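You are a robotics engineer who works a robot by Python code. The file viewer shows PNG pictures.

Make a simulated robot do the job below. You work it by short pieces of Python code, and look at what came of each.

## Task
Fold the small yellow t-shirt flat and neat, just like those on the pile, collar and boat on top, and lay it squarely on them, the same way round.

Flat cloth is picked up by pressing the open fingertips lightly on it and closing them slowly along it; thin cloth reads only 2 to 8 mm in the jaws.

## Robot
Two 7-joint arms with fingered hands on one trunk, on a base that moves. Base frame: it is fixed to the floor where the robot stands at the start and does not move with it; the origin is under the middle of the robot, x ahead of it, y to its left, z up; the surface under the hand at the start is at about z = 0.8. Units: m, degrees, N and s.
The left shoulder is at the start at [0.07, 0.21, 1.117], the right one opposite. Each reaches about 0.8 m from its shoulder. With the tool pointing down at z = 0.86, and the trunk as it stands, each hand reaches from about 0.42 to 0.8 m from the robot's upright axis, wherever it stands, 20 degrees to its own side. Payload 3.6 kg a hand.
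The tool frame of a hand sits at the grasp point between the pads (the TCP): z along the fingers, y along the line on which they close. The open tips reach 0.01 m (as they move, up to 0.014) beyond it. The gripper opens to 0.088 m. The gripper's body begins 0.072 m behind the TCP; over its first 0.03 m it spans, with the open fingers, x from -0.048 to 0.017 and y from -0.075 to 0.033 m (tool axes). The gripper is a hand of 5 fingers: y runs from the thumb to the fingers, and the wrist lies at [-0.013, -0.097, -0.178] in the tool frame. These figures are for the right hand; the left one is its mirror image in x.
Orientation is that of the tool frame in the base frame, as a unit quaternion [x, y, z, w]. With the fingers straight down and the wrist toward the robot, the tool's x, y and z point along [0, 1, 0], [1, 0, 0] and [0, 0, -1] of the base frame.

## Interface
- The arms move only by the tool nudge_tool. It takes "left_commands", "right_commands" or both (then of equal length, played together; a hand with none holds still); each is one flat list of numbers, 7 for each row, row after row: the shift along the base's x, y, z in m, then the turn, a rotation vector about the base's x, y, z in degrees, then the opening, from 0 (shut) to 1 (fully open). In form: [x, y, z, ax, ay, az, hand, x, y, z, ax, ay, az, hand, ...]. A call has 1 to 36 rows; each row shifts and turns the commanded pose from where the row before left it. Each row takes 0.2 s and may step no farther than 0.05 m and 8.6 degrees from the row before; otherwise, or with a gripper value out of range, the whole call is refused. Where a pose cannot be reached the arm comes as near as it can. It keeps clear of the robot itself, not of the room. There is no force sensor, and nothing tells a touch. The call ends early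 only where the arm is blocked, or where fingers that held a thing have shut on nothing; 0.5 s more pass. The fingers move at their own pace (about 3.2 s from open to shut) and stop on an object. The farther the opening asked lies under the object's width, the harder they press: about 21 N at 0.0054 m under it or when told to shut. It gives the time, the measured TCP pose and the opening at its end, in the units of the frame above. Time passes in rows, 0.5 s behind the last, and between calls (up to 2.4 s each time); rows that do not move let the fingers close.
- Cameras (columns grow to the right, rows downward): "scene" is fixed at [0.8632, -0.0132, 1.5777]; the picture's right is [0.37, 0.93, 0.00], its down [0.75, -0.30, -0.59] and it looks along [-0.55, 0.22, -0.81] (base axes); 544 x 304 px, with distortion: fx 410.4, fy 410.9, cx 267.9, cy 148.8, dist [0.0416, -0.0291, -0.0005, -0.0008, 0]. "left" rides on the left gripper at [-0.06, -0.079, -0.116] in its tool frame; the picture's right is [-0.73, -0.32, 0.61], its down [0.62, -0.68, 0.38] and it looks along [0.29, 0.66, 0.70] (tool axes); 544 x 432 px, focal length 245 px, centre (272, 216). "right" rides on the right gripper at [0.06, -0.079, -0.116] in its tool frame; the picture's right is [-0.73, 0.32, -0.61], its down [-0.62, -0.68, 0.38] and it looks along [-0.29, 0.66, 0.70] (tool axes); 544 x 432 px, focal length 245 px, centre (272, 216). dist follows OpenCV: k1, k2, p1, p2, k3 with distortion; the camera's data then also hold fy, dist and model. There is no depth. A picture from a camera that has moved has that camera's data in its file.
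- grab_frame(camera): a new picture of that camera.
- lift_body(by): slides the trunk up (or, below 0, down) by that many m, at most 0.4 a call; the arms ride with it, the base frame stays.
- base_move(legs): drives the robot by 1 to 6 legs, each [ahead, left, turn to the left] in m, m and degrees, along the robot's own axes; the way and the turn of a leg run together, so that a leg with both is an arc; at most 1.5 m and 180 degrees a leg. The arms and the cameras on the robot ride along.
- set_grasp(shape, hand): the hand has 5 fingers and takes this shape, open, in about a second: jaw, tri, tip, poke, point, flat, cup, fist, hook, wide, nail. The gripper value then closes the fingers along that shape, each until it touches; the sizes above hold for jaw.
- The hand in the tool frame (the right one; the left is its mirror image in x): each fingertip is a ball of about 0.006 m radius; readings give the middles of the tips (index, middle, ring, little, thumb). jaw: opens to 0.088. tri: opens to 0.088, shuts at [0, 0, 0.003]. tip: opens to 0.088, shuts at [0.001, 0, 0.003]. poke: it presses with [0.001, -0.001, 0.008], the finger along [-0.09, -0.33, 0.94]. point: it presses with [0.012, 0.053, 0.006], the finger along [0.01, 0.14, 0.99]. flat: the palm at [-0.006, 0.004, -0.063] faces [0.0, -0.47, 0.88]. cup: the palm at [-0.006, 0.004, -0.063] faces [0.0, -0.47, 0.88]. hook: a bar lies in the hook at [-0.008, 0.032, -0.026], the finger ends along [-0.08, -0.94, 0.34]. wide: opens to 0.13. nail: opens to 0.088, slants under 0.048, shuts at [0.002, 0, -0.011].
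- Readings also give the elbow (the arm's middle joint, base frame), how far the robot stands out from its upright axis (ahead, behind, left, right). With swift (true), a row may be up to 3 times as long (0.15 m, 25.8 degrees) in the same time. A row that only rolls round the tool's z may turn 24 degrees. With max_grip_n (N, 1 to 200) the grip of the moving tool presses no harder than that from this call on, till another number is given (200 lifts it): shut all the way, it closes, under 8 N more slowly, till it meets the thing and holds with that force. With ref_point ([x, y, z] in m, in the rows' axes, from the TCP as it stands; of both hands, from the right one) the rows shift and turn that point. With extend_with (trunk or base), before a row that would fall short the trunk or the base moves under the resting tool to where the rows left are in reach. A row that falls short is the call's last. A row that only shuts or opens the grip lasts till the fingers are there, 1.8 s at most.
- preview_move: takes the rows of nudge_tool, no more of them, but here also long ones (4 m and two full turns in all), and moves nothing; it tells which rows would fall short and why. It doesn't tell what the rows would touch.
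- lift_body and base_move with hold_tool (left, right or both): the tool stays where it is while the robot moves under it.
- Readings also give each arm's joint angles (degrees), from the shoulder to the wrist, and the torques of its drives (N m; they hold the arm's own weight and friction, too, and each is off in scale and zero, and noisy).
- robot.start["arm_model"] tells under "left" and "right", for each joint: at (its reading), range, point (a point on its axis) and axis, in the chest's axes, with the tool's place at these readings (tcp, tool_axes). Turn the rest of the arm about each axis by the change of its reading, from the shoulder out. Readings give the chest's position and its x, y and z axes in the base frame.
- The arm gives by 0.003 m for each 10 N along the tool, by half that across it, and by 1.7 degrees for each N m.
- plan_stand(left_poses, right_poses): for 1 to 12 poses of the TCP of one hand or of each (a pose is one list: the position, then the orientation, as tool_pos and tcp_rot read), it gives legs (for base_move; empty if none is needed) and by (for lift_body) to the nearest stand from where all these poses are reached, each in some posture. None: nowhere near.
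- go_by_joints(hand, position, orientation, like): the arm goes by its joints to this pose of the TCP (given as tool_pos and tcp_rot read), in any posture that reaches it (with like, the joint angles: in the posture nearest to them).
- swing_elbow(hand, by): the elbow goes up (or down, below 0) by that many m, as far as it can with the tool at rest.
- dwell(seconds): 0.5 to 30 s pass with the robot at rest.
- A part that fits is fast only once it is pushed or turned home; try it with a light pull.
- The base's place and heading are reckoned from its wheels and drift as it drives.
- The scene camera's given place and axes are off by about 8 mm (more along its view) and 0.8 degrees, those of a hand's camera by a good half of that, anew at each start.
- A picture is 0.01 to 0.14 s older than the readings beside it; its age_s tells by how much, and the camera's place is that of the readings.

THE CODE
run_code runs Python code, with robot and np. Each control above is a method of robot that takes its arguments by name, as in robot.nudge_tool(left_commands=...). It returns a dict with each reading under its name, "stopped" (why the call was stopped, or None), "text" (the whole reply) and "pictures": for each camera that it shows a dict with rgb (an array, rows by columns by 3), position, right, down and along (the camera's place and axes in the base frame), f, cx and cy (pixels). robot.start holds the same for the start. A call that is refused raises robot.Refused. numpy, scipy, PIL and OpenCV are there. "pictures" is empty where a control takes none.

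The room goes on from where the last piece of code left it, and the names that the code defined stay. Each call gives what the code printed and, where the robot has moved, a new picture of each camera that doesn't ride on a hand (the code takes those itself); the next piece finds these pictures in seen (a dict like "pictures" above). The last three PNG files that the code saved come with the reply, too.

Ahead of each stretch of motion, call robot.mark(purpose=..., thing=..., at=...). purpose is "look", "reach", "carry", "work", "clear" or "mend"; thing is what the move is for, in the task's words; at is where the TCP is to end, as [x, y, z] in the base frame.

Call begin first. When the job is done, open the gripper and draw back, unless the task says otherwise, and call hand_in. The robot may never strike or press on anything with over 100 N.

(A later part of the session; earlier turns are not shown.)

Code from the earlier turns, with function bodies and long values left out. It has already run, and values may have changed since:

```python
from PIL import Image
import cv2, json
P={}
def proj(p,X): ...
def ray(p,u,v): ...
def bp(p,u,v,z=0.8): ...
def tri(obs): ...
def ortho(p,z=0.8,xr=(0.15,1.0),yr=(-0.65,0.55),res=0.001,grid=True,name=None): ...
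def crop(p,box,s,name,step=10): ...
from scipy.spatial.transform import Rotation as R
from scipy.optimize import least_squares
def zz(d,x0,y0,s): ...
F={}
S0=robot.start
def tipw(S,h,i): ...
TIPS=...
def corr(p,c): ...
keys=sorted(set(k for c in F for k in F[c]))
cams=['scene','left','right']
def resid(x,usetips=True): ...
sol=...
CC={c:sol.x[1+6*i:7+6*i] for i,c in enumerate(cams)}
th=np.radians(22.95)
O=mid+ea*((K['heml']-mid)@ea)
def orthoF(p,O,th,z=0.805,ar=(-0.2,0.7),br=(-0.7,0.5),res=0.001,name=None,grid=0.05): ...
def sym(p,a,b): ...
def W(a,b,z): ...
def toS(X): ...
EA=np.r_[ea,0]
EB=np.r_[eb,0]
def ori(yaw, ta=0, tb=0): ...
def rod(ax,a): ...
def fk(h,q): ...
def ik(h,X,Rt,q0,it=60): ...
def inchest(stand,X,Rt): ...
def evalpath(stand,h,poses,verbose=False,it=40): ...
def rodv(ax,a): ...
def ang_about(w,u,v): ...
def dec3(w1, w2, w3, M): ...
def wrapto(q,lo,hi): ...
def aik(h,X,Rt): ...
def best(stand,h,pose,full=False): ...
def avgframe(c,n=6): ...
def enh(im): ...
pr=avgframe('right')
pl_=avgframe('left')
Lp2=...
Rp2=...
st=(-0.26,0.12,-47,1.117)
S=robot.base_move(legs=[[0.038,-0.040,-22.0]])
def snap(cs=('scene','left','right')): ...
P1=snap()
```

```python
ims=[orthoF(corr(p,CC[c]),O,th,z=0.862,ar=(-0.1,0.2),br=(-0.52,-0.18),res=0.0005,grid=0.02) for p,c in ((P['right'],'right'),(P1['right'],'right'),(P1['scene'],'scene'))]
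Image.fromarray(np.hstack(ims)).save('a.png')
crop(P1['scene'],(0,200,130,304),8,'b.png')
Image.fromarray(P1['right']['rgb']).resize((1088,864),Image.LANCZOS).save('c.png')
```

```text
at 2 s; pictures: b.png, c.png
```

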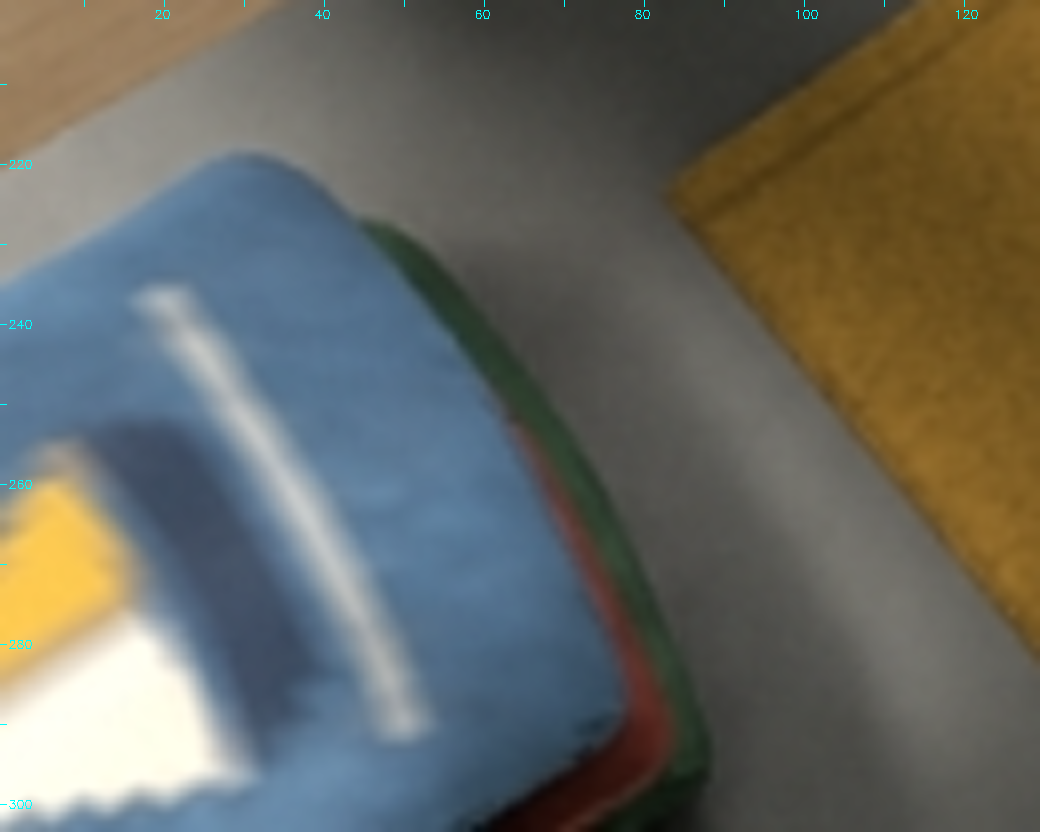

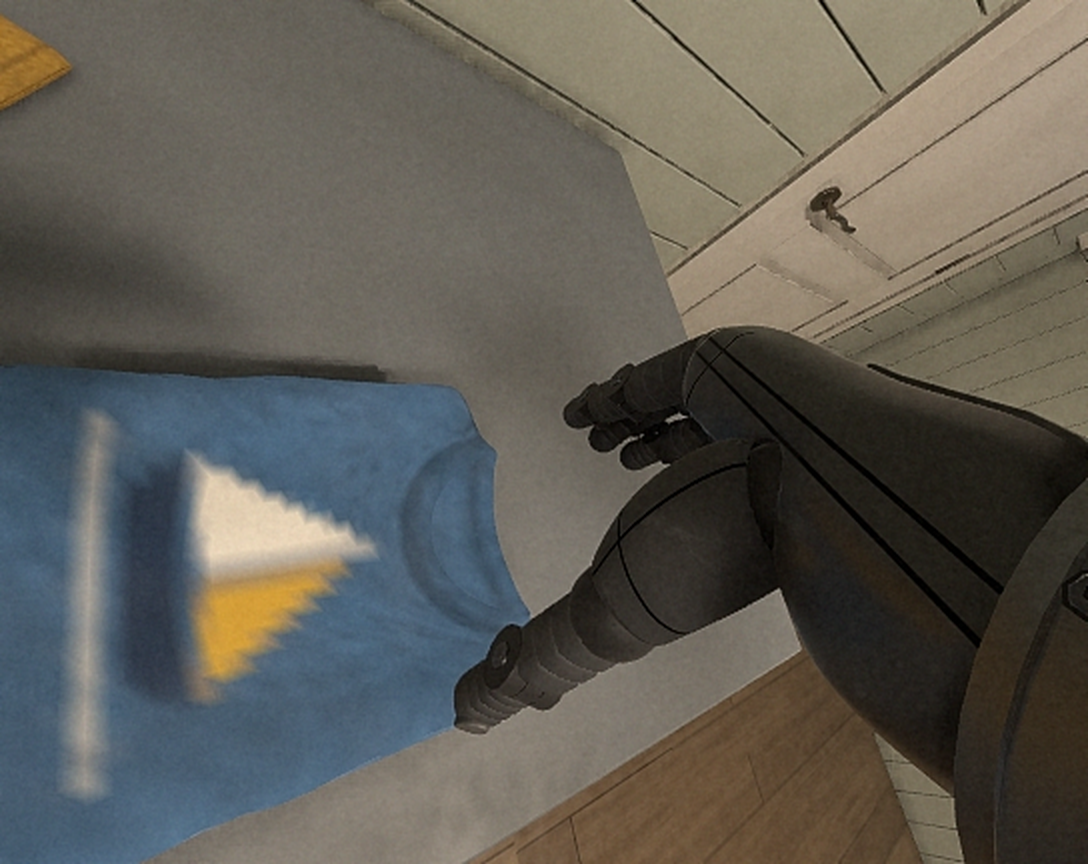

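View /workdir/runs/start0/a.png

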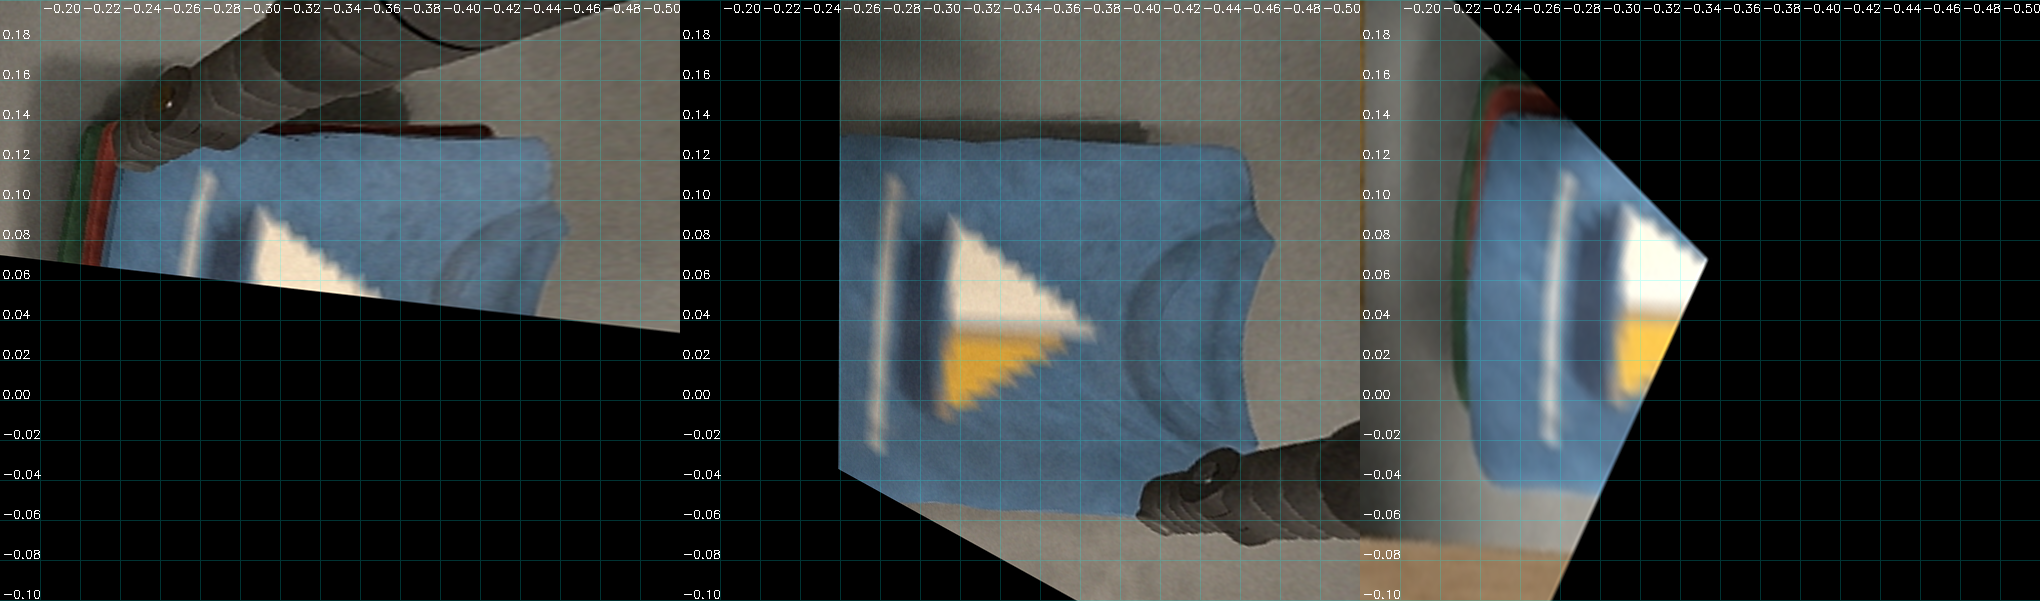

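```python
def pose(S,h): return np.array(S[h+'_tool_pos']),R.from_quat(S[h+'_tcp_rot']).as_matrix()
def sp(S,h):
    X,Rm=pose(S,h); s=toS(X); y=Rm[:,1]; z=Rm[:,2]
    return np.round(s,4),round(np.degrees(np.arctan2(y@EB,y@EA)),1),np.round(np.degrees([np.arctan2(z@EB,-z[2]),np.arctan2(-z@EA,-z[2])]),1)
def rows_from(X0,R0_,seq):
    rows=[];X=X0;Rm=R0_
    for Xn,Rn,g in seq:
        rows+=list(Xn-X)+list(np.degrees(R.from_matrix(Rn@Rm.T).as_rotvec()))+[float(g)]; X,Rm=Xn,Rn
    return [float(v) for v in rows]
def mk(pl): return [(W(a,b,z),ori(yaw,ta,tb),g) for a,b,z,yaw,ta,tb,g in pl]
def ease(n,k=0.25):
    t=(np.arange(n)+0.5)/n; v=np.minimum(1,np.minimum(t,1-t)/k)*0.8+0.2; s=np.cumsum(v); return s/s[-1]
def maxstep(rows):
    r=np.array(rows).reshape(-1,7); return round(np.linalg.norm(r[:,:3],axis=1).max(),4),round(np.linalg.norm(r[:,3:6],axis=1).max(),2)
def show(S):
    print('t',S['t'],'stopped',S['stopped'])
    for h in ('left','right'):
        print(h,*sp(S,h),'w',S[h+'_grip_width']); print('   q',S[h+'_joint angles'],'tq',S[h+'_joint torques']); print('   tips',S[h+'_fingertips'])
    print('chest',S['chest position'],S['robot x, y, heading'])
show(S)
n=20; s=ease(n,0.2)
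l0,ly,_=sp(S,'left'); r0,ry,_=sp(S,'right')
Lq=[(l0[0]+(0.45-l0[0])*u,l0[1]+(0.097-l0[1])*u,l0[2]+(0.85-l0[2])*u,ly+(-90-ly)*u,0,0,0.5) for u in s]
Rq=[(r0[0]+(0.022-r0[0])*u+0.05*np.sin(np.pi*u),r0[1]+(0.097-r0[1])*u,r0[2]+(0.85-r0[2])*u**2,ry+(90-ry)*u,0,0,0.5) for u in s]
lr=rows_from(*pose(S,'left'),mk(Lq)); rr=rows_from(*pose(S,'right'),mk(Rq))
print(maxstep(lr),maxstep(rr))
print(robot.preview_move(left_commands=lr,right_commands=rr)['text'])
```

```text
t 2.0 stopped None
left [ 0.2957 -0.0145  1.1066] -45.3 [0.1 0.1] w 0.0878
   q [-13.0, 120.2, 29.5, 115.2, 98.2, -60.4, 43.0] tq [7.9, 7.94, 5.05, -2.95, -0.25, 0.38, 0.02]
   tips [[-0.0046, 0.0489, 0.0022], [0.0088, 0.0498, 0.0033], [0.0227, 0.0501, 0.0001], [0.0361, 0.0479, -0.0157], [0.0003, -0.0501, 0.0008]]
right [ 0.0089 -0.387   0.9946] -45.4 [0.1 0.1] w 0.0878
   q [114.0, 47.3, -108.9, 112.3, 69.7, -67.8, 70.7] tq [12.83, -1.26, 6.32, -1.45, -0.4, 0.24, 0.04]
   tips [[0.0059, 0.0491, 0.0019], [-0.0081, 0.0504, 0.003], [-0.0231, 0.0504, -0.0001], [-0.0363, 0.0478, -0.0153], [0.0007, -0.0498, 0.0008]]
chest [0.0314, -0.0477, 1.1166] [0.0289, -0.0471, -22.5]
(np.float64(0.019), np.float64(2.66)) (np.float64(0.0329), np.float64(8.06))
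every row is in reach
left fingertips at the last pose, as now bent (base frame): [[0.701, 0.166, 0.849], [0.715, 0.171, 0.848], [0.728, 0.176, 0.851], [0.739, 0.183, 0.867], [0.667, 0.259, 0.849]]
right fingertips at the last pose, as now bent (base frame): [[0.269, 0.089, 0.849], [0.282, 0.096, 0.848], [0.294, 0.101, 0.851], [0.307, 0.104, 0.867], [0.312, 0.0, 0.85]]
at 2 s; pictures: scene
```

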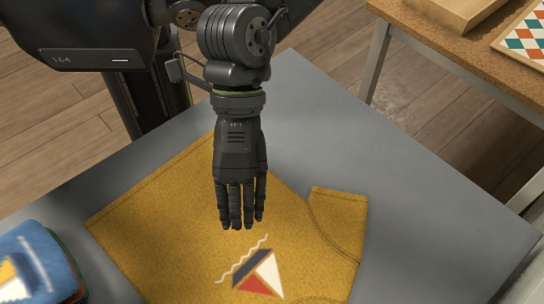

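```python
S=robot.nudge_tool(left_commands=lr,right_commands=rr); show(S)
P2=snap(); S2=S
def big(p,name,s=2): Image.fromarray(p['rgb']).resize((p['rgb'].shape[1]*s,p['rgb'].shape[0]*s),Image.LANCZOS).save(name)
big(P2['left'],'l.png'); big(P2['right'],'r.png')
```

```text
t 7.4 stopped None
left [0.4497 0.098  0.8505] -89.6 [-0.1  0.2] w 0.0441
   q [-66.2, 109.1, 37.2, 69.1, 149.6, -49.0, -76.6] tq [10.1, 4.73, 4.54, -1.76, 0.36, 0.22, 0.01]
   tips [[-0.0051, 0.0281, 0.0041], [0.0089, 0.028, 0.0033], [0.023, 0.0287, 0.0], [0.0366, 0.0297, -0.0101], [0.0001, -0.0289, 0.0026]]
right [0.0216 0.0982 0.8507] 89.8 [-0.2  0.2] w 0.0429
   q [79.5, -5.4, -98.5, 105.6, 95.0, -52.4, -29.3] tq [11.2, -1.15, 6.37, 0.61, 0.27, 0.5, 0.02]
   tips [[0.0051, 0.0281, 0.0044], [-0.0083, 0.0279, 0.0035], [-0.0228, 0.0286, -0.0003], [-0.0362, 0.03, -0.0102], [-0.0004, -0.0278, 0.0031]]
chest [0.0322, -0.0453, 1.1173] [0.0289, -0.047, -22.5]
at 7 s; pictures: scene, l.png, r.png
```

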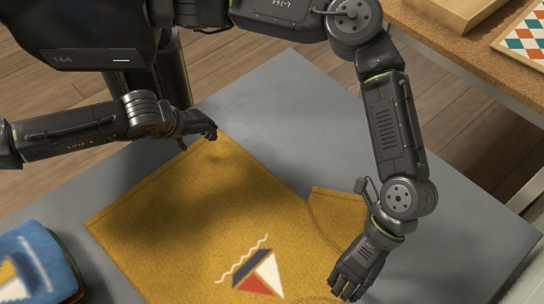

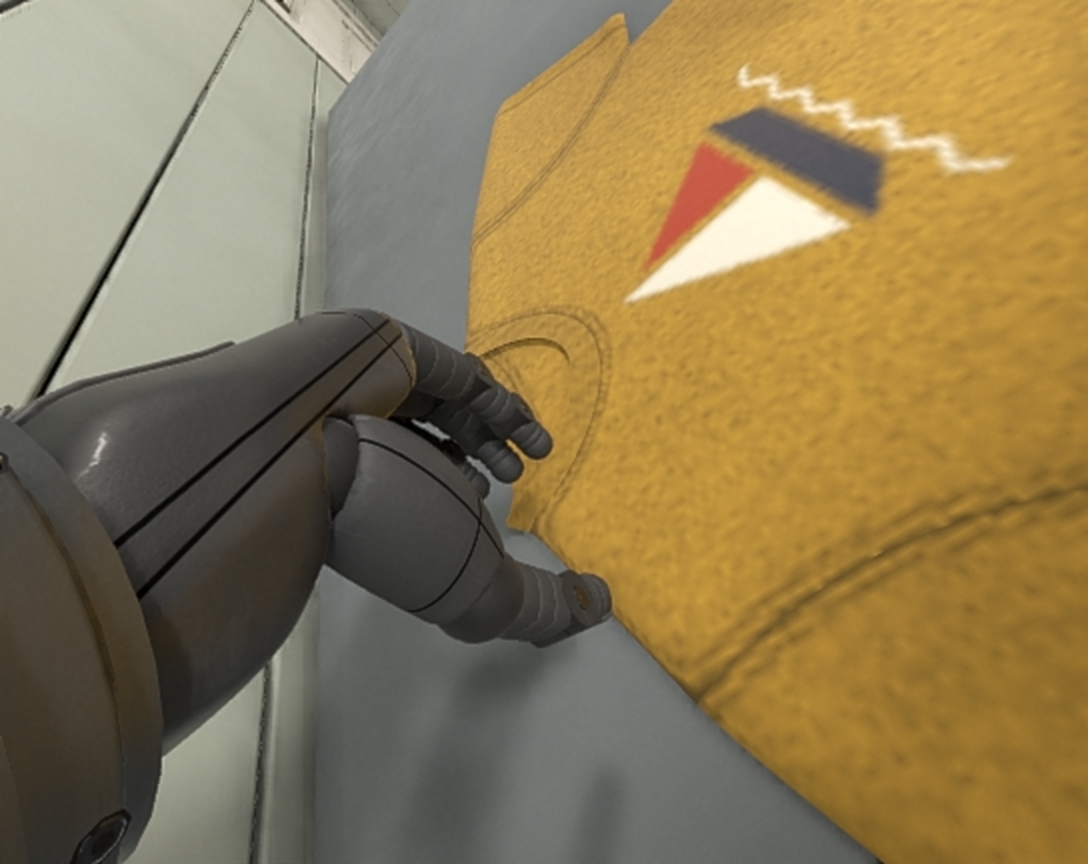

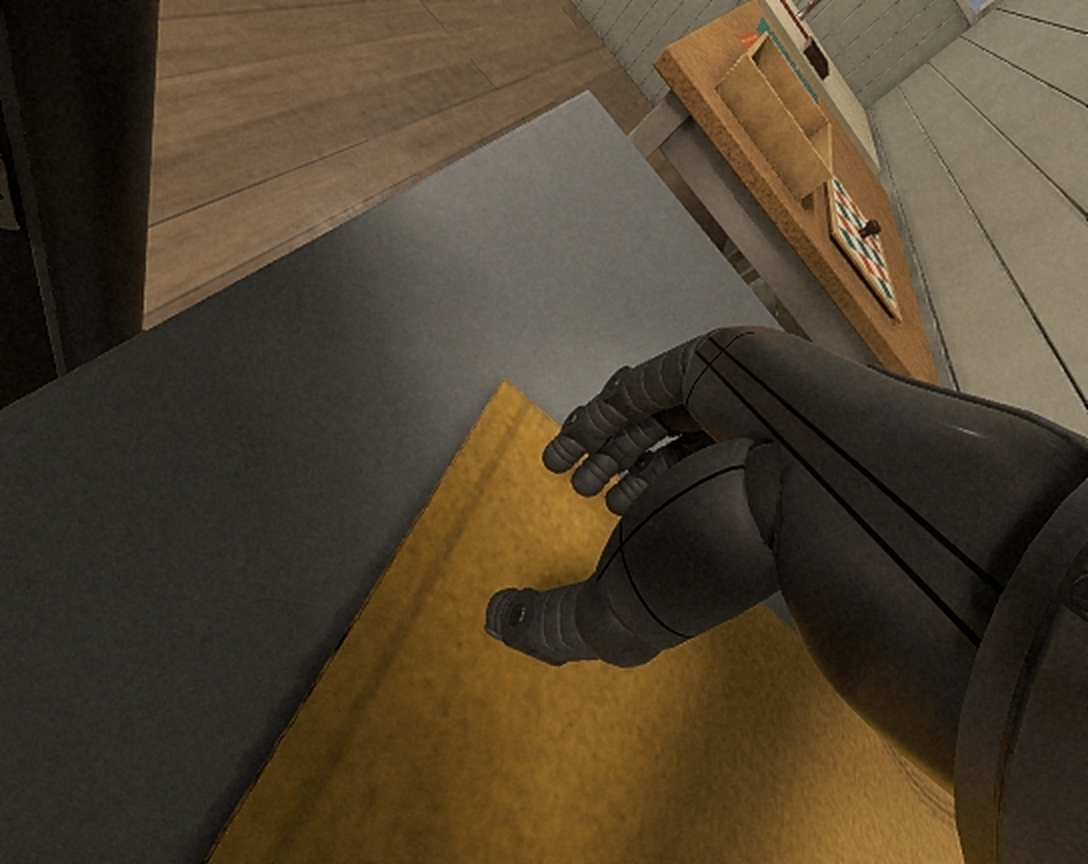

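```python
crop(P2['left'],(220,0,544,370),4,'a.png')
crop(P1['left'],(240,130,544,432),4,'b.png')
def fold_path(a,yaw,side,b0,btop,htop,bend,zend,n1=10,n2=14,tilt=0,g=0):
    pl=[]
    for u in ease(n1): pl.append((a,b0+(btop-b0)*u**1.15,0.812+(htop-0.812)*u,yaw,0,0,g))
    for u in ease(n2): pl.append((a,btop+(bend-btop)*u,htop+(zend-htop)*u,yaw,-side*tilt*u,0,g))
    return pl
Lq=[(0.45,0.097,0.812,-90,0,0,0.5)]+fold_path(0.45,-90,1,0.097,-0.09,1.02,0.11,0.82,tilt=15)
Rq=[(0.022,0.097,0.812,90,0,0,0.5)]+fold_path(0.022,90,1,0.097,-0.09,1.02,0.11,0.82,tilt=15)
print(robot.preview_move(left_commands=rows_from(*pose(S,'left'),mk(Lq)),right_commands=rows_from(*pose(S,'right'),mk(Rq)))['text'])
```

```text
left hand would fall short: row 1, 22, 23, 24 (row 1: joint 1, 5 at its end (1 is at the shoulder); short by 0.011 m and 0.0 degrees; another posture of the arm reaches the last pose; with extend_with the robot looks for a place from which the rows are in reach)
left fingertips at the last pose, as now bent (base frame): [[0.689, 0.197, 0.823], [0.702, 0.203, 0.824], [0.714, 0.209, 0.827], [0.726, 0.214, 0.837], [0.672, 0.25, 0.809]]
right fingertips at the last pose, as now bent (base frame): [[0.274, 0.079, 0.809], [0.287, 0.085, 0.81], [0.299, 0.091, 0.813], [0.309, 0.101, 0.822], [0.3, 0.032, 0.824]]
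at 7 s; pictures: scene, a.png, b.png
```

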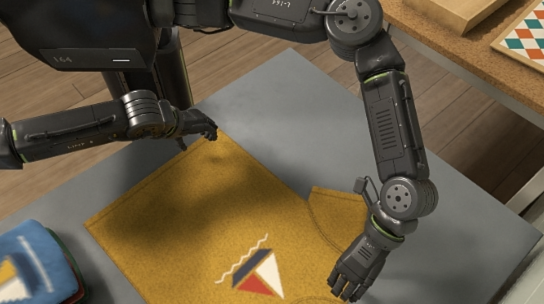

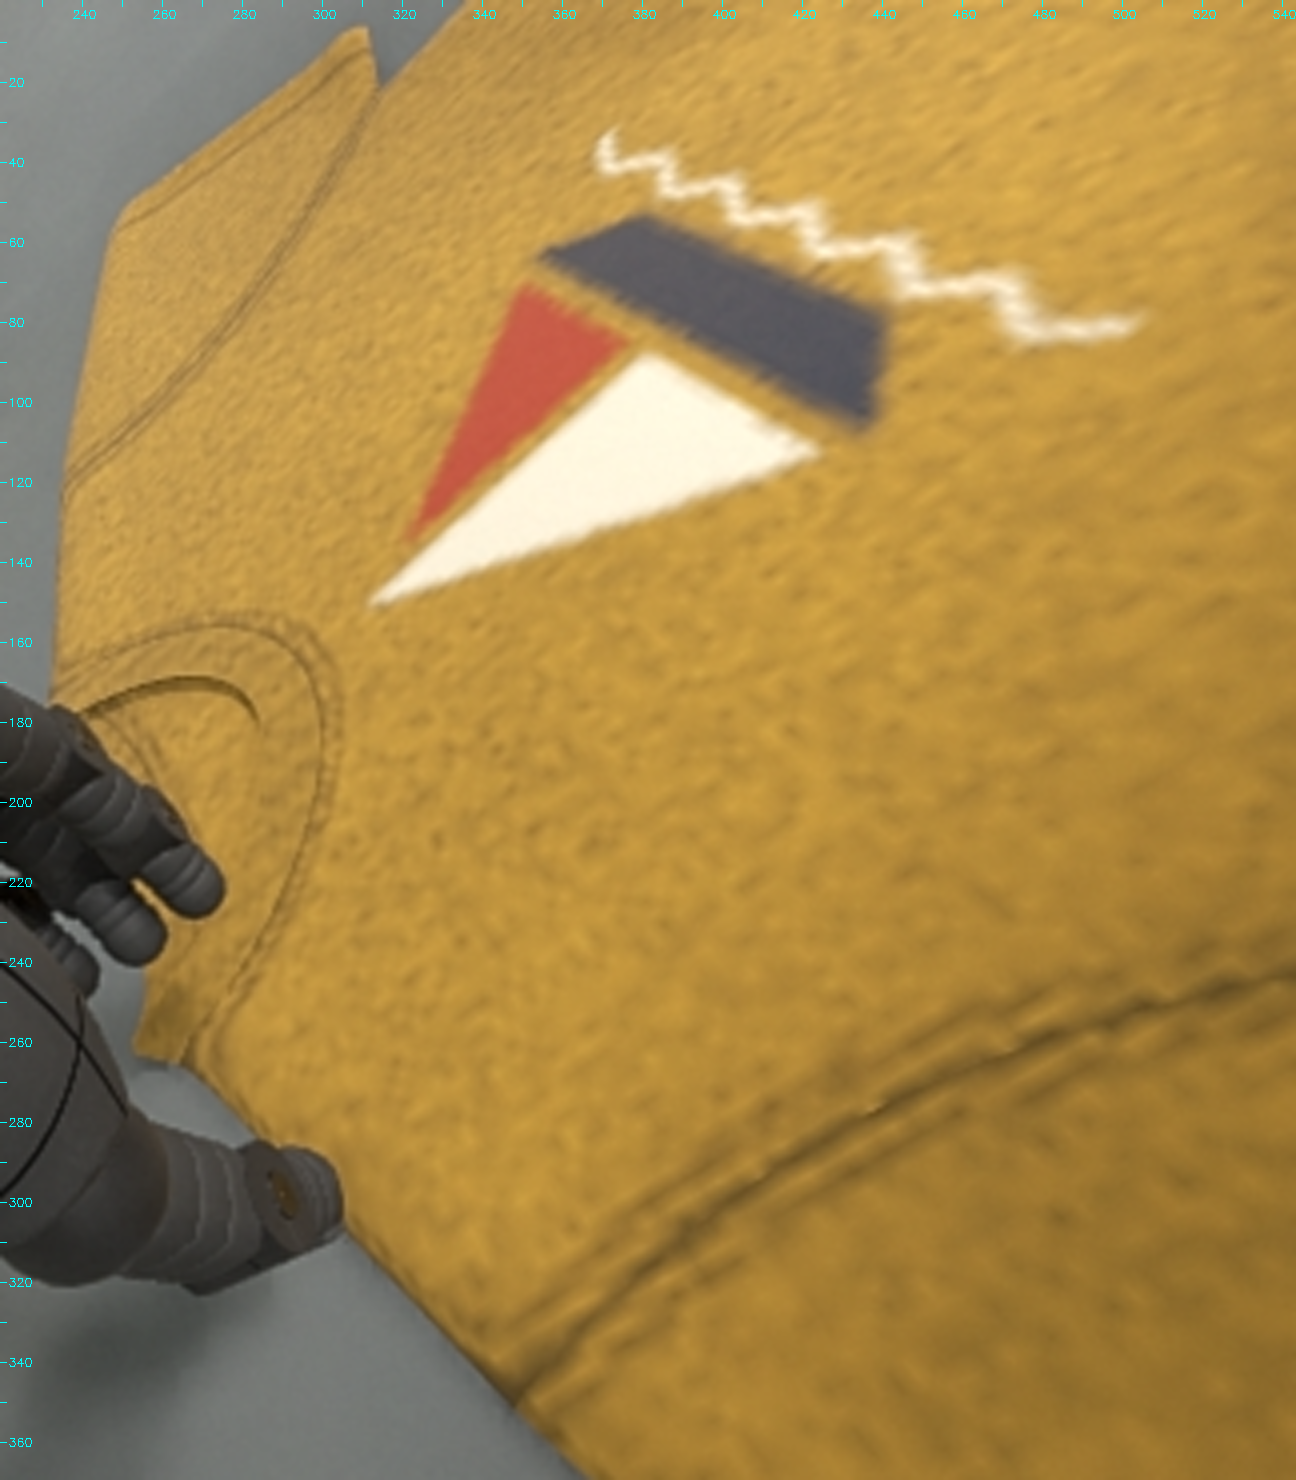

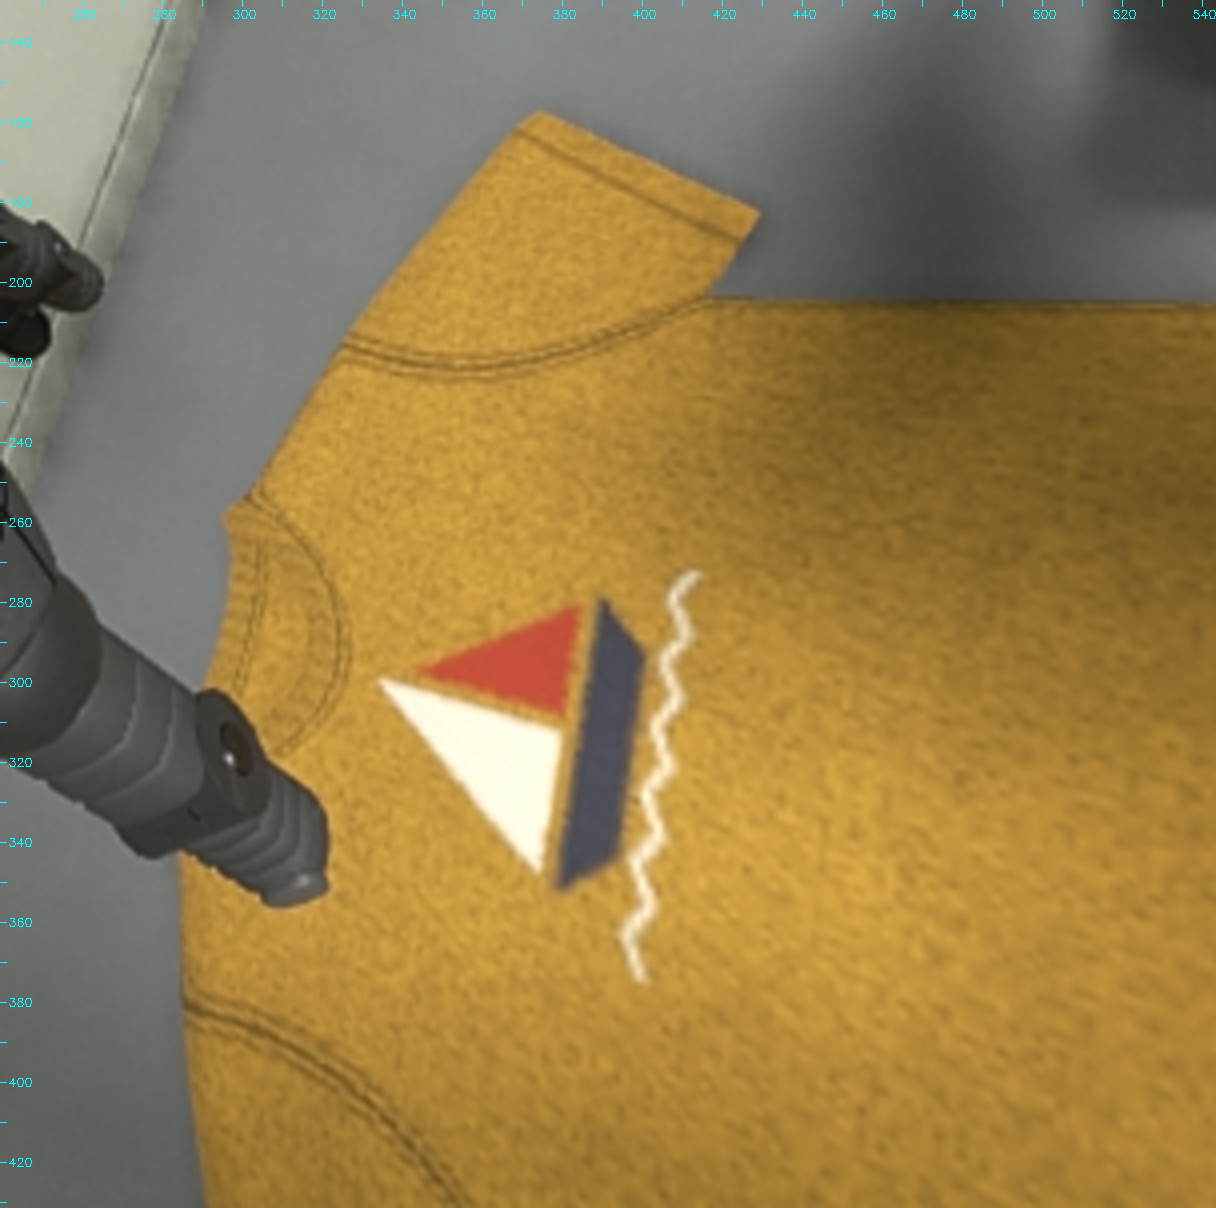

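```python
def stand_of(S):
    c=toS(S['chest position']); return (c[0],c[1],S['robot x, y, heading'][2]-np.degrees(th),c[2])
st=stand_of(S); print(st)
def branches(st,h,pose):
    a,b,z,yaw,ta,tb=pose; r=aik(h,*inchest(st,W(a,b,z),ori(yaw,ta,tb)))
    if r is None: print(pose,None); return
    q,mg,el=r; m=mg.min(1)
    for nm,ok in (('J2>90',q[:,1]>90),('J2<90',q[:,1]<=90)):
        mm=np.where(ok&(q[:,5]<0),m,-99); i=mm.argmax(); print(pose,nm,round(mm[i]),np.round(q[i]),np.round(el[i],2))
for p in [(0.45,0.097,0.85,-90,0,0)]+Lp2: branches(st,'left',p)
qa=np.array(S['left_joint angles'])
r=aik('left',*inchest(st,*pose(S,'left'))); q,mg,el=r
ok=(mg.min(1)>0)&(q[:,5]<0)
for qi,e,m in zip(q[ok],el[ok],mg[ok].min(1)):
    dev=np.array([fk('left',qa+(qi-qa)*u)[0]-fk('left',qa)[0] for u in np.linspace(0,1,21)])
    print(np.round(qi),np.round(e,3),round(m),'dev',np.round(dev.min(0),3),np.round(dev.max(0),3))
print(S['left_elbow'])
```

```text
(np.float64(-0.25437794842891864), np.float64(0.1149977135202067), np.float64(-45.45), np.float64(1.1173))
(0.45, 0.097, 0.85, -90, 0, 0) J2>90 10 [ -56.  131.   -7.   68. -154.  -48. -109.] [0.25 0.44 0.09]
(0.45, 0.097, 0.85, -90, 0, 0) J2<90 28 [  94.   74. -115.   68.  136.  -53.  -70.] [ 0.18  0.5  -0.  ]
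(0.45, 0.097, 0.81, -90, 0, 0) J2>90 1 [ -65.  129.   -1.   65. -154.  -47. -111.] [0.26 0.45 0.06]
(0.45, 0.097, 0.81, -90, 0, 0) J2<90 29 [  78.   73. -101.   65.  135.  -52.  -73.] [ 0.18  0.49 -0.03]
(0.45, -0.09, 1.02, -90, 0, 0) J2>90 5 [-61. 139.  40.  51. 156. -60. -57.] [0.29 0.4  0.1 ]
(0.45, -0.09, 1.02, -90, 0, 0) J2<90 19 [ 114.   45. -126.   51.  143.  -62.  -52.] [0.29 0.41 0.08]
(0.45, 0.11, 0.82, -90, -20, 0) J2>90 -4 [ -70.  122.    1.   60. -135.  -62. -129.] [0.23 0.47 0.03]
(0.45, 0.11, 0.82, -90, -20, 0) J2<90 21 [ 30.  72. -40.  60. 141. -60. -89.] [ 0.14  0.5  -0.08]
(0.445, -0.075, 0.81, -90, 0, 0) J2>90 -11 [ -77.  153.    0.   51. -138.  -46. -100.] [0.34 0.35 0.03]
(0.445, -0.075, 0.81, -90, 0, 0) J2<90 33 [  81.   49. -102.   51.  131.  -48.  -60.] [ 0.29  0.42 -0.04]
(0.445, 0.1, 1.01, -90, 0, 0) J2>90 17 [-34. 112.  22.  71. 144. -64. -63.] [0.16 0.49 0.09]
(0.445, 0.1, 1.01, -90, 0, 0) J2<90 11 [ 131.   75. -131.   71.  130.  -70.  -56.] [0.16 0.5  0.05]
(0.445, -0.06, 0.82, -90, 20, 0) J2>90 -12 [ -78.  158.    1.   43. -167.  -52.  -73.] [0.35 0.32 0.03]
(0.445, -0.06, 0.82, -90, 20, 0) J2<90 22 [  91.   38. -122.   43.  129.  -59.  -51.] [ 0.32  0.38 -0.01]
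[-65. 111.  33.  68. 154. -49. -79.] [0.19  0.491 0.031] 1 dev [ 0.    -0.    -0.004] [0.001 0.001 0.   ]
[-63. 112.  29.  68. 158. -48. -81.] [0.193 0.489 0.037] 3 dev [ 0.    -0.001 -0.004] [0.001 0.001 0.   ]
[-61. 114.  25.  68. 162. -47. -83.] [0.197 0.486 0.043] 2 dev [ 0.    -0.002 -0.004] [0.001 0.001 0.   ]
[ -56.  128.   -3.   68. -162.  -47. -104.] [0.239 0.452 0.083] 2 dev [-0.034 -0.036 -0.028] [0.145 0.246 0.214]
[ -56.  130.   -5.   68. -158.  -48. -106.] [0.244 0.448 0.086] 6 dev [-0.035 -0.035 -0.029] [0.146 0.245 0.209]
[ -56.  131.   -8.   68. -154.  -48. -109.] [0.249 0.443 0.088] 10 dev [-0.036 -0.033 -0.03 ] [0.147 0.244 0.204]
[ -56.  133.  -10.   68. -150.  -49. -111.] [0.254 0.438 0.09 ] 10 dev [-0.037 -0.031 -0.031] [0.148 0.243 0.199]
[ -57.  135.  -12.   68. -147.  -50. -113.] [0.259 0.433 0.092] 9 dev [-0.038 -0.03  -0.031] [0.148 0.242 0.194]
[ -57.  136.  -14.   68. -143.  -51. -114.] [0.264 0.428 0.094] 9 dev [-0.039 -0.028 -0.032] [0.148 0.242 0.19 ]
[ -58.  138.  -16.   68. -139.  -52. -116.] [0.27  0.422 0.095] 8 dev [-0.041 -0.027 -0.033] [0.149 0.241 0.186]
[ -59.  139.  -18.   68. -136.  -53. -118.] [0.275 0.417 0.095] 7 dev [-0.043 -0.025 -0.034] [0.149 0.241 0.181]
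[ -59.  141.  -20.   68. -133.  -55. -119.] [0.28  0.411 0.095] 6 dev [-0.045 -0.024 -0.036] [0.148 0.241 0.177]
[ -60.  142.  -22.   68. -129.  -56. -120.] [0.285 0.406 0.095] 5 dev [-0.047 -0.022 -0.037] [0.148 0.241 0.173]
[ -61.  144.  -24.   68. -126.  -57. -122.] [0.29  0.401 0.095] 3 dev [-0.049 -0.021 -0.038] [0.147 0.241 0.17 ]
[ -62.  145.  -26.   68. -123.  -59. -123.] [0.295 0.395 0.094] 2 dev [-0.052 -0.019 -0.039] [0.146 0.242 0.166]
[ -63.  147.  -28.   68. -120.  -60. -124.] [0.3   0.389 0.092] 0 dev [-0.054 -0.018 -0.041] [0.145 0.242 0.163]
[ 69.  76. -80.  68. 123. -59. -65.] [ 0.167  0.5   -0.032] 22 dev [-0.087  0.    -0.024] [0.001 0.11  0.032]
[ 76.  76. -89.  68. 126. -57. -66.] [ 0.168  0.5   -0.024] 24 dev [-0.089  0.    -0.028] [0.001 0.111 0.031]
[ 82.  76. -98.  68. 129. -56. -67.] [ 0.17   0.5   -0.017] 25 dev [-0.091  0.    -0.032] [0.001 0.112 0.03 ]
[  89.   75. -107.   68.  132.  -55.  -68.] [ 0.172  0.499 -0.01 ] 26 dev [-0.093  0.    -0.037] [0.001 0.113 0.029]
[  95.   75. -115.   68.  136.  -53.  -70.] [ 0.175  0.499 -0.003] 28 dev [-0.095  0.    -0.043] [0.001 0.112 0.028]
[ 100.   74. -122.   68.  139.  -52.  -71.] [0.177 0.498 0.004] 25 dev [-0.098  0.    -0.049] [0.001 0.112 0.026]
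[ 105.   73. -129.   68.  143.  -51.  -73.] [0.18  0.496 0.011] 18 dev [-0.099 -0.003 -0.055] [0.001 0.112 0.024]
[ 109.   72. -136.   68.  146.  -50.  -75.] [0.183 0.495 0.018] 11 dev [-0.101 -0.006 -0.062] [0.001 0.111 0.023]
[ 112.   71. -141.   68.  150.  -49.  -77.] [0.186 0.493 0.024] 6 dev [-0.102 -0.012 -0.068] [0.001 0.109 0.021]
[ 115.   69. -147.   68.  154.  -49.  -79.] [0.19  0.491 0.031] 0 dev [-0.104 -0.017 -0.075] [0.001 0.108 0.019]
[ 114.   29.  146.   68. -112.  -65. -127.] [0.314 0.373 0.086] 1 dev [-0.5    0.    -0.119] [0.04  0.435 0.462]
[ 113.   28.  144.   68. -109.  -66. -127.] [0.319 0.368 0.083] 3 dev [-0.485  0.    -0.115] [0.039 0.435 0.452]
[ 112.   26.  142.   68. -106.  -68. -128.] [0.323 0.362 0.08 ] 5 dev [-0.47   0.    -0.111] [0.037 0.435 0.441]
[ 111.   25.  140.   68. -104.  -70. -128.] [0.327 0.357 0.077] 7 dev [-0.456  0.    -0.107] [0.036 0.434 0.43 ]
[ 110.   24.  138.   68. -101.  -71. -129.] [0.331 0.352 0.073] 9 dev [-0.441  0.    -0.103] [0.034 0.433 0.419]
[ 108.   23.  136.   68.  -98.  -73. -129.] [0.335 0.347 0.069] 8 dev [-0.427  0.    -0.099] [0.032 0.431 0.408]
[ 107.   22.  133.   68.  -96.  -75. -129.] [0.338 0.342 0.064] 6 dev [-0.413  0.    -0.096] [0.031 0.429 0.397]
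[ 106.   20.  131.   68.  -93.  -77. -129.] [0.341 0.337 0.06 ] 4 dev [-0.399  0.    -0.092] [0.029 0.427 0.386]
[ 105.   19.  129.   68.  -91.  -78. -129.] [0.345 0.333 0.054] 3 dev [-0.385  0.    -0.088] [0.027 0.424 0.375]
[ 103.   18.  127.   68.  -89.  -80. -129.] [0.348 0.328 0.049] 1 dev [-0.372  0.    -0.085] [0.025 0.421 0.363]
[ 30.  60. -10.  68.  88. -80. -58.] [ 0.171  0.472 -0.123] 1 dev [-0.089  0.    -0.014] [0.001 0.107 0.038]
[ 30.  61. -13.  68.  91. -78. -58.] [ 0.169  0.476 -0.117] 3 dev [-0.087  0.    -0.014] [0.001 0.106 0.037]
[ 31.  63. -16.  68.  93. -77. -58.] [ 0.167  0.479 -0.11 ] 4 dev [-0.086  0.    -0.014] [0.001 0.106 0.036]
[ 32.  65. -20.  68.  96. -75. -59.] [ 0.166  0.483 -0.104] 6 dev [-0.084  0.    -0.013] [0.001 0.105 0.036]
[ 34.  66. -24.  68.  98. -73. -59.] [ 0.165  0.485 -0.097] 8 dev [-0.083  0.    -0.013] [0.001 0.104 0.035]
[ 36.  68. -28.  68. 101. -72. -59.] [ 0.164  0.488 -0.09 ] 9 dev [-0.082  0.    -0.013] [0.001 0.104 0.035]
[ 38.  69. -32.  68. 103. -70. -59.] [ 0.163  0.491 -0.083] 11 dev [-0.082  0.    -0.013] [0.001 0.104 0.034]
[ 40.  70. -37.  68. 106. -68. -60.] [ 0.163  0.493 -0.076] 13 dev [-0.081  0.    -0.014] [0.001 0.104 0.034]
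[ 44.  72. -43.  68. 109. -67. -60.] [ 0.163  0.495 -0.068] 14 dev [-0.081  0.    -0.014] [0.001 0.105 0.034]
[ 48.  73. -49.  68. 111. -65. -61.] [ 0.163  0.496 -0.061] 16 dev [-0.081  0.    -0.015] [0.001 0.105 0.033]
[ 52.  74. -56.  68. 114. -63. -62.] [ 0.164  0.497 -0.054] 18 dev [-0.082  0.    -0.016] [0.001 0.106 0.033]
[ 57.  75. -63.  68. 117. -62. -63.] [ 0.164  0.498 -0.046] 19 dev [-0.083  0.    -0.018] [0.001 0.107 0.033]
[ 63.  75. -72.  68. 120. -60. -64.] [ 0.165  0.499 -0.039] 21 dev [-0.085  0.    -0.021] [0.001 0.108 0.032]
[0.39, 0.339, 1.144]
at 7 s; pictures: none, as the robot has not moved
```

```python
OBS=[(P[c],c,0,F[c]) for c in cams]
OBS.append((P1['left'],'left',1,zz(dict(wt=(376,678),wo=(541,877),wi=(562,732),rt=(414,672),ro=(582,602),ri=(563,717),hl=(556,895),hr=(602,594),vl=(642,982),vr=(700,573),cr=(222,515),str=(343,344),shr=(514,128),apr=(709,297),slr=(762,211),sur=(539,110),stl=(184,1010)),240,130,4)))
OBS.append((P2['left'],'left',1,zz(dict(wt=(364,606),wo=(826,453),wi=(649,351),rt=(403,548),ro=(525,280),ri=(631,343),hl=(872,436),hr=(534,258),vl=(1140,323),vr=(612,130),str=(66,484),apr=(381,91),slr=(365,26),stl=(517,1403),cl=(134,1055)),220,0,4)))
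OBS.append((P2['right'],'right',1,zz(dict(heml=(504,378)),0,0,2)))
OBS.append((P1['right'],'right',1,zz(dict(sur=(71,67)),0,0,2)))
TIPS2=[(P[c],c,tipw(S0,h,i),uv) for c,h,i,uv in TIPS]
TIPS2+=[(P2['left'],'left',tipw(S2,'left',0),(220+193/4-.5,885/4-.5)),(P2['left'],'left',tipw(S2,'left',1),(220+135/4-.5,935/4-.5)),
        (P2['right'],'right',tipw(S2,'right',0),(559/2-.5,458/2-.5)),(P2['right'],'right',tipw(S2,'right',1),(588/2-.5,481/2-.5))]
def odo(X,d):  # world -> odometry frame
    X=np.array(X,float); c,s_=np.cos(d[2]),np.sin(d[2]); return np.array([c*X[0]-s_*X[1]+d[0],s_*X[0]+c*X[1]+d[1],X[2]])
def resid2(x):
    z=x[0]; C={c:x[1+6*i:7+6*i] for i,c in enumerate(cams)}; d=x[19:22]; X=x[22:].reshape(-1,3); r=list(d/np.array([0.005,0.005,0.01]))+list(X[:,2]/0.001)
    for c in cams:
        s=1 if c=='scene' else 0.55
        r+=list(C[c][:3]/(0.005*s*np.array([1,1,1.6])))+list(C[c][3:]/np.radians(0.5*s))
    for p,c,o,f in OBS:
        q=corr(p,C[c])
        for k,uv in f.items():
            Xw=X[keys.index(k)]+[0,0,z]
            r+=list((np.array(proj(q,odo(Xw,d) if o else Xw))-uv)/0.7)
    for p,c,Xw,uv in TIPS2: r+=list((np.array(proj(corr(p,C[c]),Xw))-uv)/(1.0 if c=='scene' else 2.5))
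    return np.array(r)
x0=np.r_[sol.x[:19],0,0,0,np.c_[sol.x[19:].reshape(-1,2),np.zeros(len(keys))].ravel()]
sol2=least_squares(resid2,x0,x_scale=0.01,loss='soft_l1'); cov=np.linalg.inv(sol2.jac.T@sol2.jac)
print('z',sol2.x[0],np.sqrt(cov[0,0]),'cost',sol2.cost,len(sol2.fun),'odo',sol2.x[19:22])
for i,c in enumerate(cams): print(c,np.round(sol2.x[1+6*i:4+6*i],4),np.round(np.degrees(sol2.x[4+6*i:7+6*i]),2))
for i,k in enumerate(keys): print(k,np.round(toS(odo(sol2.x[22:].reshape(-1,3)[i]+[0,0,sol2.x[0]],sol2.x[19:22])),4))
```

```text
z 0.8036319833429373 0.001062635417997651 cost 31.605101108159257 235 odo [-0.0011947  -0.00161582 -0.00187296]
scene [ 0.0011 -0.0048 -0.0068] [-0.58  0.75  0.29]
left [0.0003 0.0011 0.002 ] [-0.68  0.22  0.32]
right [-0.0021 -0.0016  0.0006] [-0.09 -0.49 -0.1 ]
apl [0.2881 0.1826 0.8034]
apr [ 0.2883 -0.1839  0.8025]
cl [0.4957 0.0567 0.8026]
cr [ 0.4954 -0.0591  0.8034]
heml [-0.0053  0.1802  0.8037]
hl [0.3108 0.0527 0.8036]
hr [ 0.3107 -0.0559  0.8033]
ri [ 0.3171 -0.0081  0.8036]
ro [ 0.3169 -0.0513  0.8039]
rt [ 0.3785 -0.0084  0.8035]
shl [0.382  0.271  0.8039]
shr [ 0.3816 -0.2728  0.8043]
sll [0.2726 0.2182 0.8039]
slr [ 0.273  -0.2213  0.8043]
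stl [0.4501 0.1525 0.8034]
str [ 0.4478 -0.1557  0.8036]
sur [ 0.3718 -0.2818  0.804 ]
vl [0.2796 0.0687 0.804 ]
vr [ 0.2782 -0.0715  0.8036]
wi [ 0.3169 -0.0024  0.8037]
wo [0.3167 0.0493 0.8035]
wt [ 0.3939 -0.0018  0.8039]
at 7 s; pictures: none, as the robot has not moved
```

```python
CC={c:sol2.x[1+6*i:7+6*i] for i,c in enumerate(cams)}; ODO=sol2.x[19:22].copy()
Xt=W(0.447,0.096,0.86)
robot.mark(purpose='reach',thing='yellow t-shirt, left fold line at the shoulder',at=list(W(0.447,0.096,0.81)))
S=robot.go_by_joints(hand='left',position=[float(v) for v in Xt],orientation=[float(v) for v in R.from_matrix(ori(-90)).as_quat()],like=[57,75,-63,68,117,-62,-63]); show(S)
Lq=[(0.447,0.096,0.812,-90,0,0,0.5)]+fold_path(0.447,-90,1,0.096,-0.09,1.02,0.11,0.82,tilt=15)
Rq=[(0.018,0.096,0.812,90,0,0,0.5)]+fold_path(0.018,90,1,0.096,-0.09,1.02,0.11,0.82,tilt=15)
print(robot.preview_move(left_commands=rows_from(*pose(S,'left'),mk(Lq)),right_commands=rows_from(*pose(S,'right'),mk(Rq)))['text'])
```

```text
t 10.9 stopped None
left [0.4472 0.0966 0.8604] -90.1 [0. 0.] w 0.0441
   q [57.1, 75.6, -61.2, 70.7, 115.6, -62.9, -60.8] tq [8.8, 6.18, 5.73, -0.24, 0.51, 0.29, 0.0]
   tips [[-0.0051, 0.0281, 0.0041], [0.0089, 0.028, 0.0033], [0.023, 0.0287, 0.0], [0.0366, 0.0297, -0.0101], [0.0001, -0.0289, 0.0026]]
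right [0.0216 0.0982 0.8507] 89.8 [-0.2  0.2] w 0.0429
   q [79.6, -5.3, -98.3, 105.7, 95.0, -52.6, -29.2] tq [10.9, -0.89, 6.38, 0.54, 0.27, 0.49, -0.01]
   tips [[0.0051, 0.0281, 0.0044], [-0.0083, 0.0279, 0.0035], [-0.0228, 0.0286, -0.0003], [-0.0362, 0.03, -0.0102], [-0.0004, -0.0278, 0.0031]]
chest [0.0322, -0.0453, 1.1157] [0.0289, -0.047, -22.5]
every row is in reach
left fingertips at the last pose, as now bent (base frame): [[0.687, 0.195, 0.823], [0.699, 0.201, 0.824], [0.712, 0.207, 0.826], [0.724, 0.213, 0.837], [0.67, 0.248, 0.809]]
right fingertips at the last pose, as now bent (base frame): [[0.27, 0.078, 0.809], [0.283, 0.084, 0.81], [0.295, 0.09, 0.813], [0.306, 0.099, 0.822], [0.296, 0.03, 0.824]]
at 11 s; pictures: scene
```

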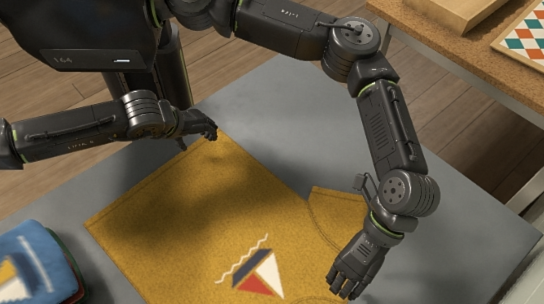

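```python
CMD={'left':(W(0.447,0.096,0.86),ori(-90)),'right':(W(0.022,0.097,0.85),ori(90))}
def go(Lq=None,Rq=None,preview=False,**kw):
    args={}; new={}
    for h,pl in (('left',Lq),('right',Rq)):
        if pl is not None:
            seq=mk(pl); args[h+'_commands']=rows_from(*CMD[h],seq); new[h]=seq[-1][:2]
            if preview: print(h,maxstep(args[h+'_commands']),len(pl))
    if preview: print(robot.preview_move(**args)['text']); return
    global S
    S=robot.nudge_tool(**args,**kw); CMD.update(new); show(S)
    if S['stopped']: print(S['text'])
    return S
us=[0.25,0.55,0.8,0.93,1.0]
Lq=[(0.447,0.096,0.86+(0.812-0.86)*u,-90,0,0,0.5) for u in us]
Rq=[(0.022-0.003*min(1,u*1.3),0.097-0.002*min(1,u*1.3),0.85+(0.8115-0.85)*u,90,0,0,0.5) for u in us]
go(Lq,Rq)
P3=snap(); S3=S
crop(P3['left'],(200,160,400,360),5,'l.png'); crop(P3['right'],(150,160,350,360),5,'r.png')
```

```text
t 12.3 stopped None
left [0.4468 0.0962 0.8124] -90.1 [-0.1  0. ] w 0.0441
   q [52.1, 72.9, -62.2, 66.9, 118.0, -58.1, -66.1] tq [8.58, 7.07, 5.2, -0.01, 0.39, 0.26, -0.05]
   tips [[-0.0051, 0.0281, 0.0041], [0.0089, 0.028, 0.0033], [0.023, 0.0287, 0.0], [0.0366, 0.0297, -0.0101], [0.0001, -0.0289, 0.0026]]
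right [0.0179 0.0957 0.8128] 89.8 [-0.2  0.2] w 0.0429
   q [68.3, -3.6, -96.7, 104.0, 86.0, -57.9, -31.5] tq [10.38, -2.43, 6.16, 1.74, 0.24, 0.38, 0.05]
   tips [[0.0051, 0.0281, 0.0044], [-0.0083, 0.0279, 0.0035], [-0.0228, 0.0286, -0.0003], [-0.0362, 0.03, -0.0102], [-0.0004, -0.0278, 0.0031]]
chest [0.0322, -0.0454, 1.117] [0.0289, -0.047, -22.5]
at 12 s; pictures: scene, l.png, r.png
```

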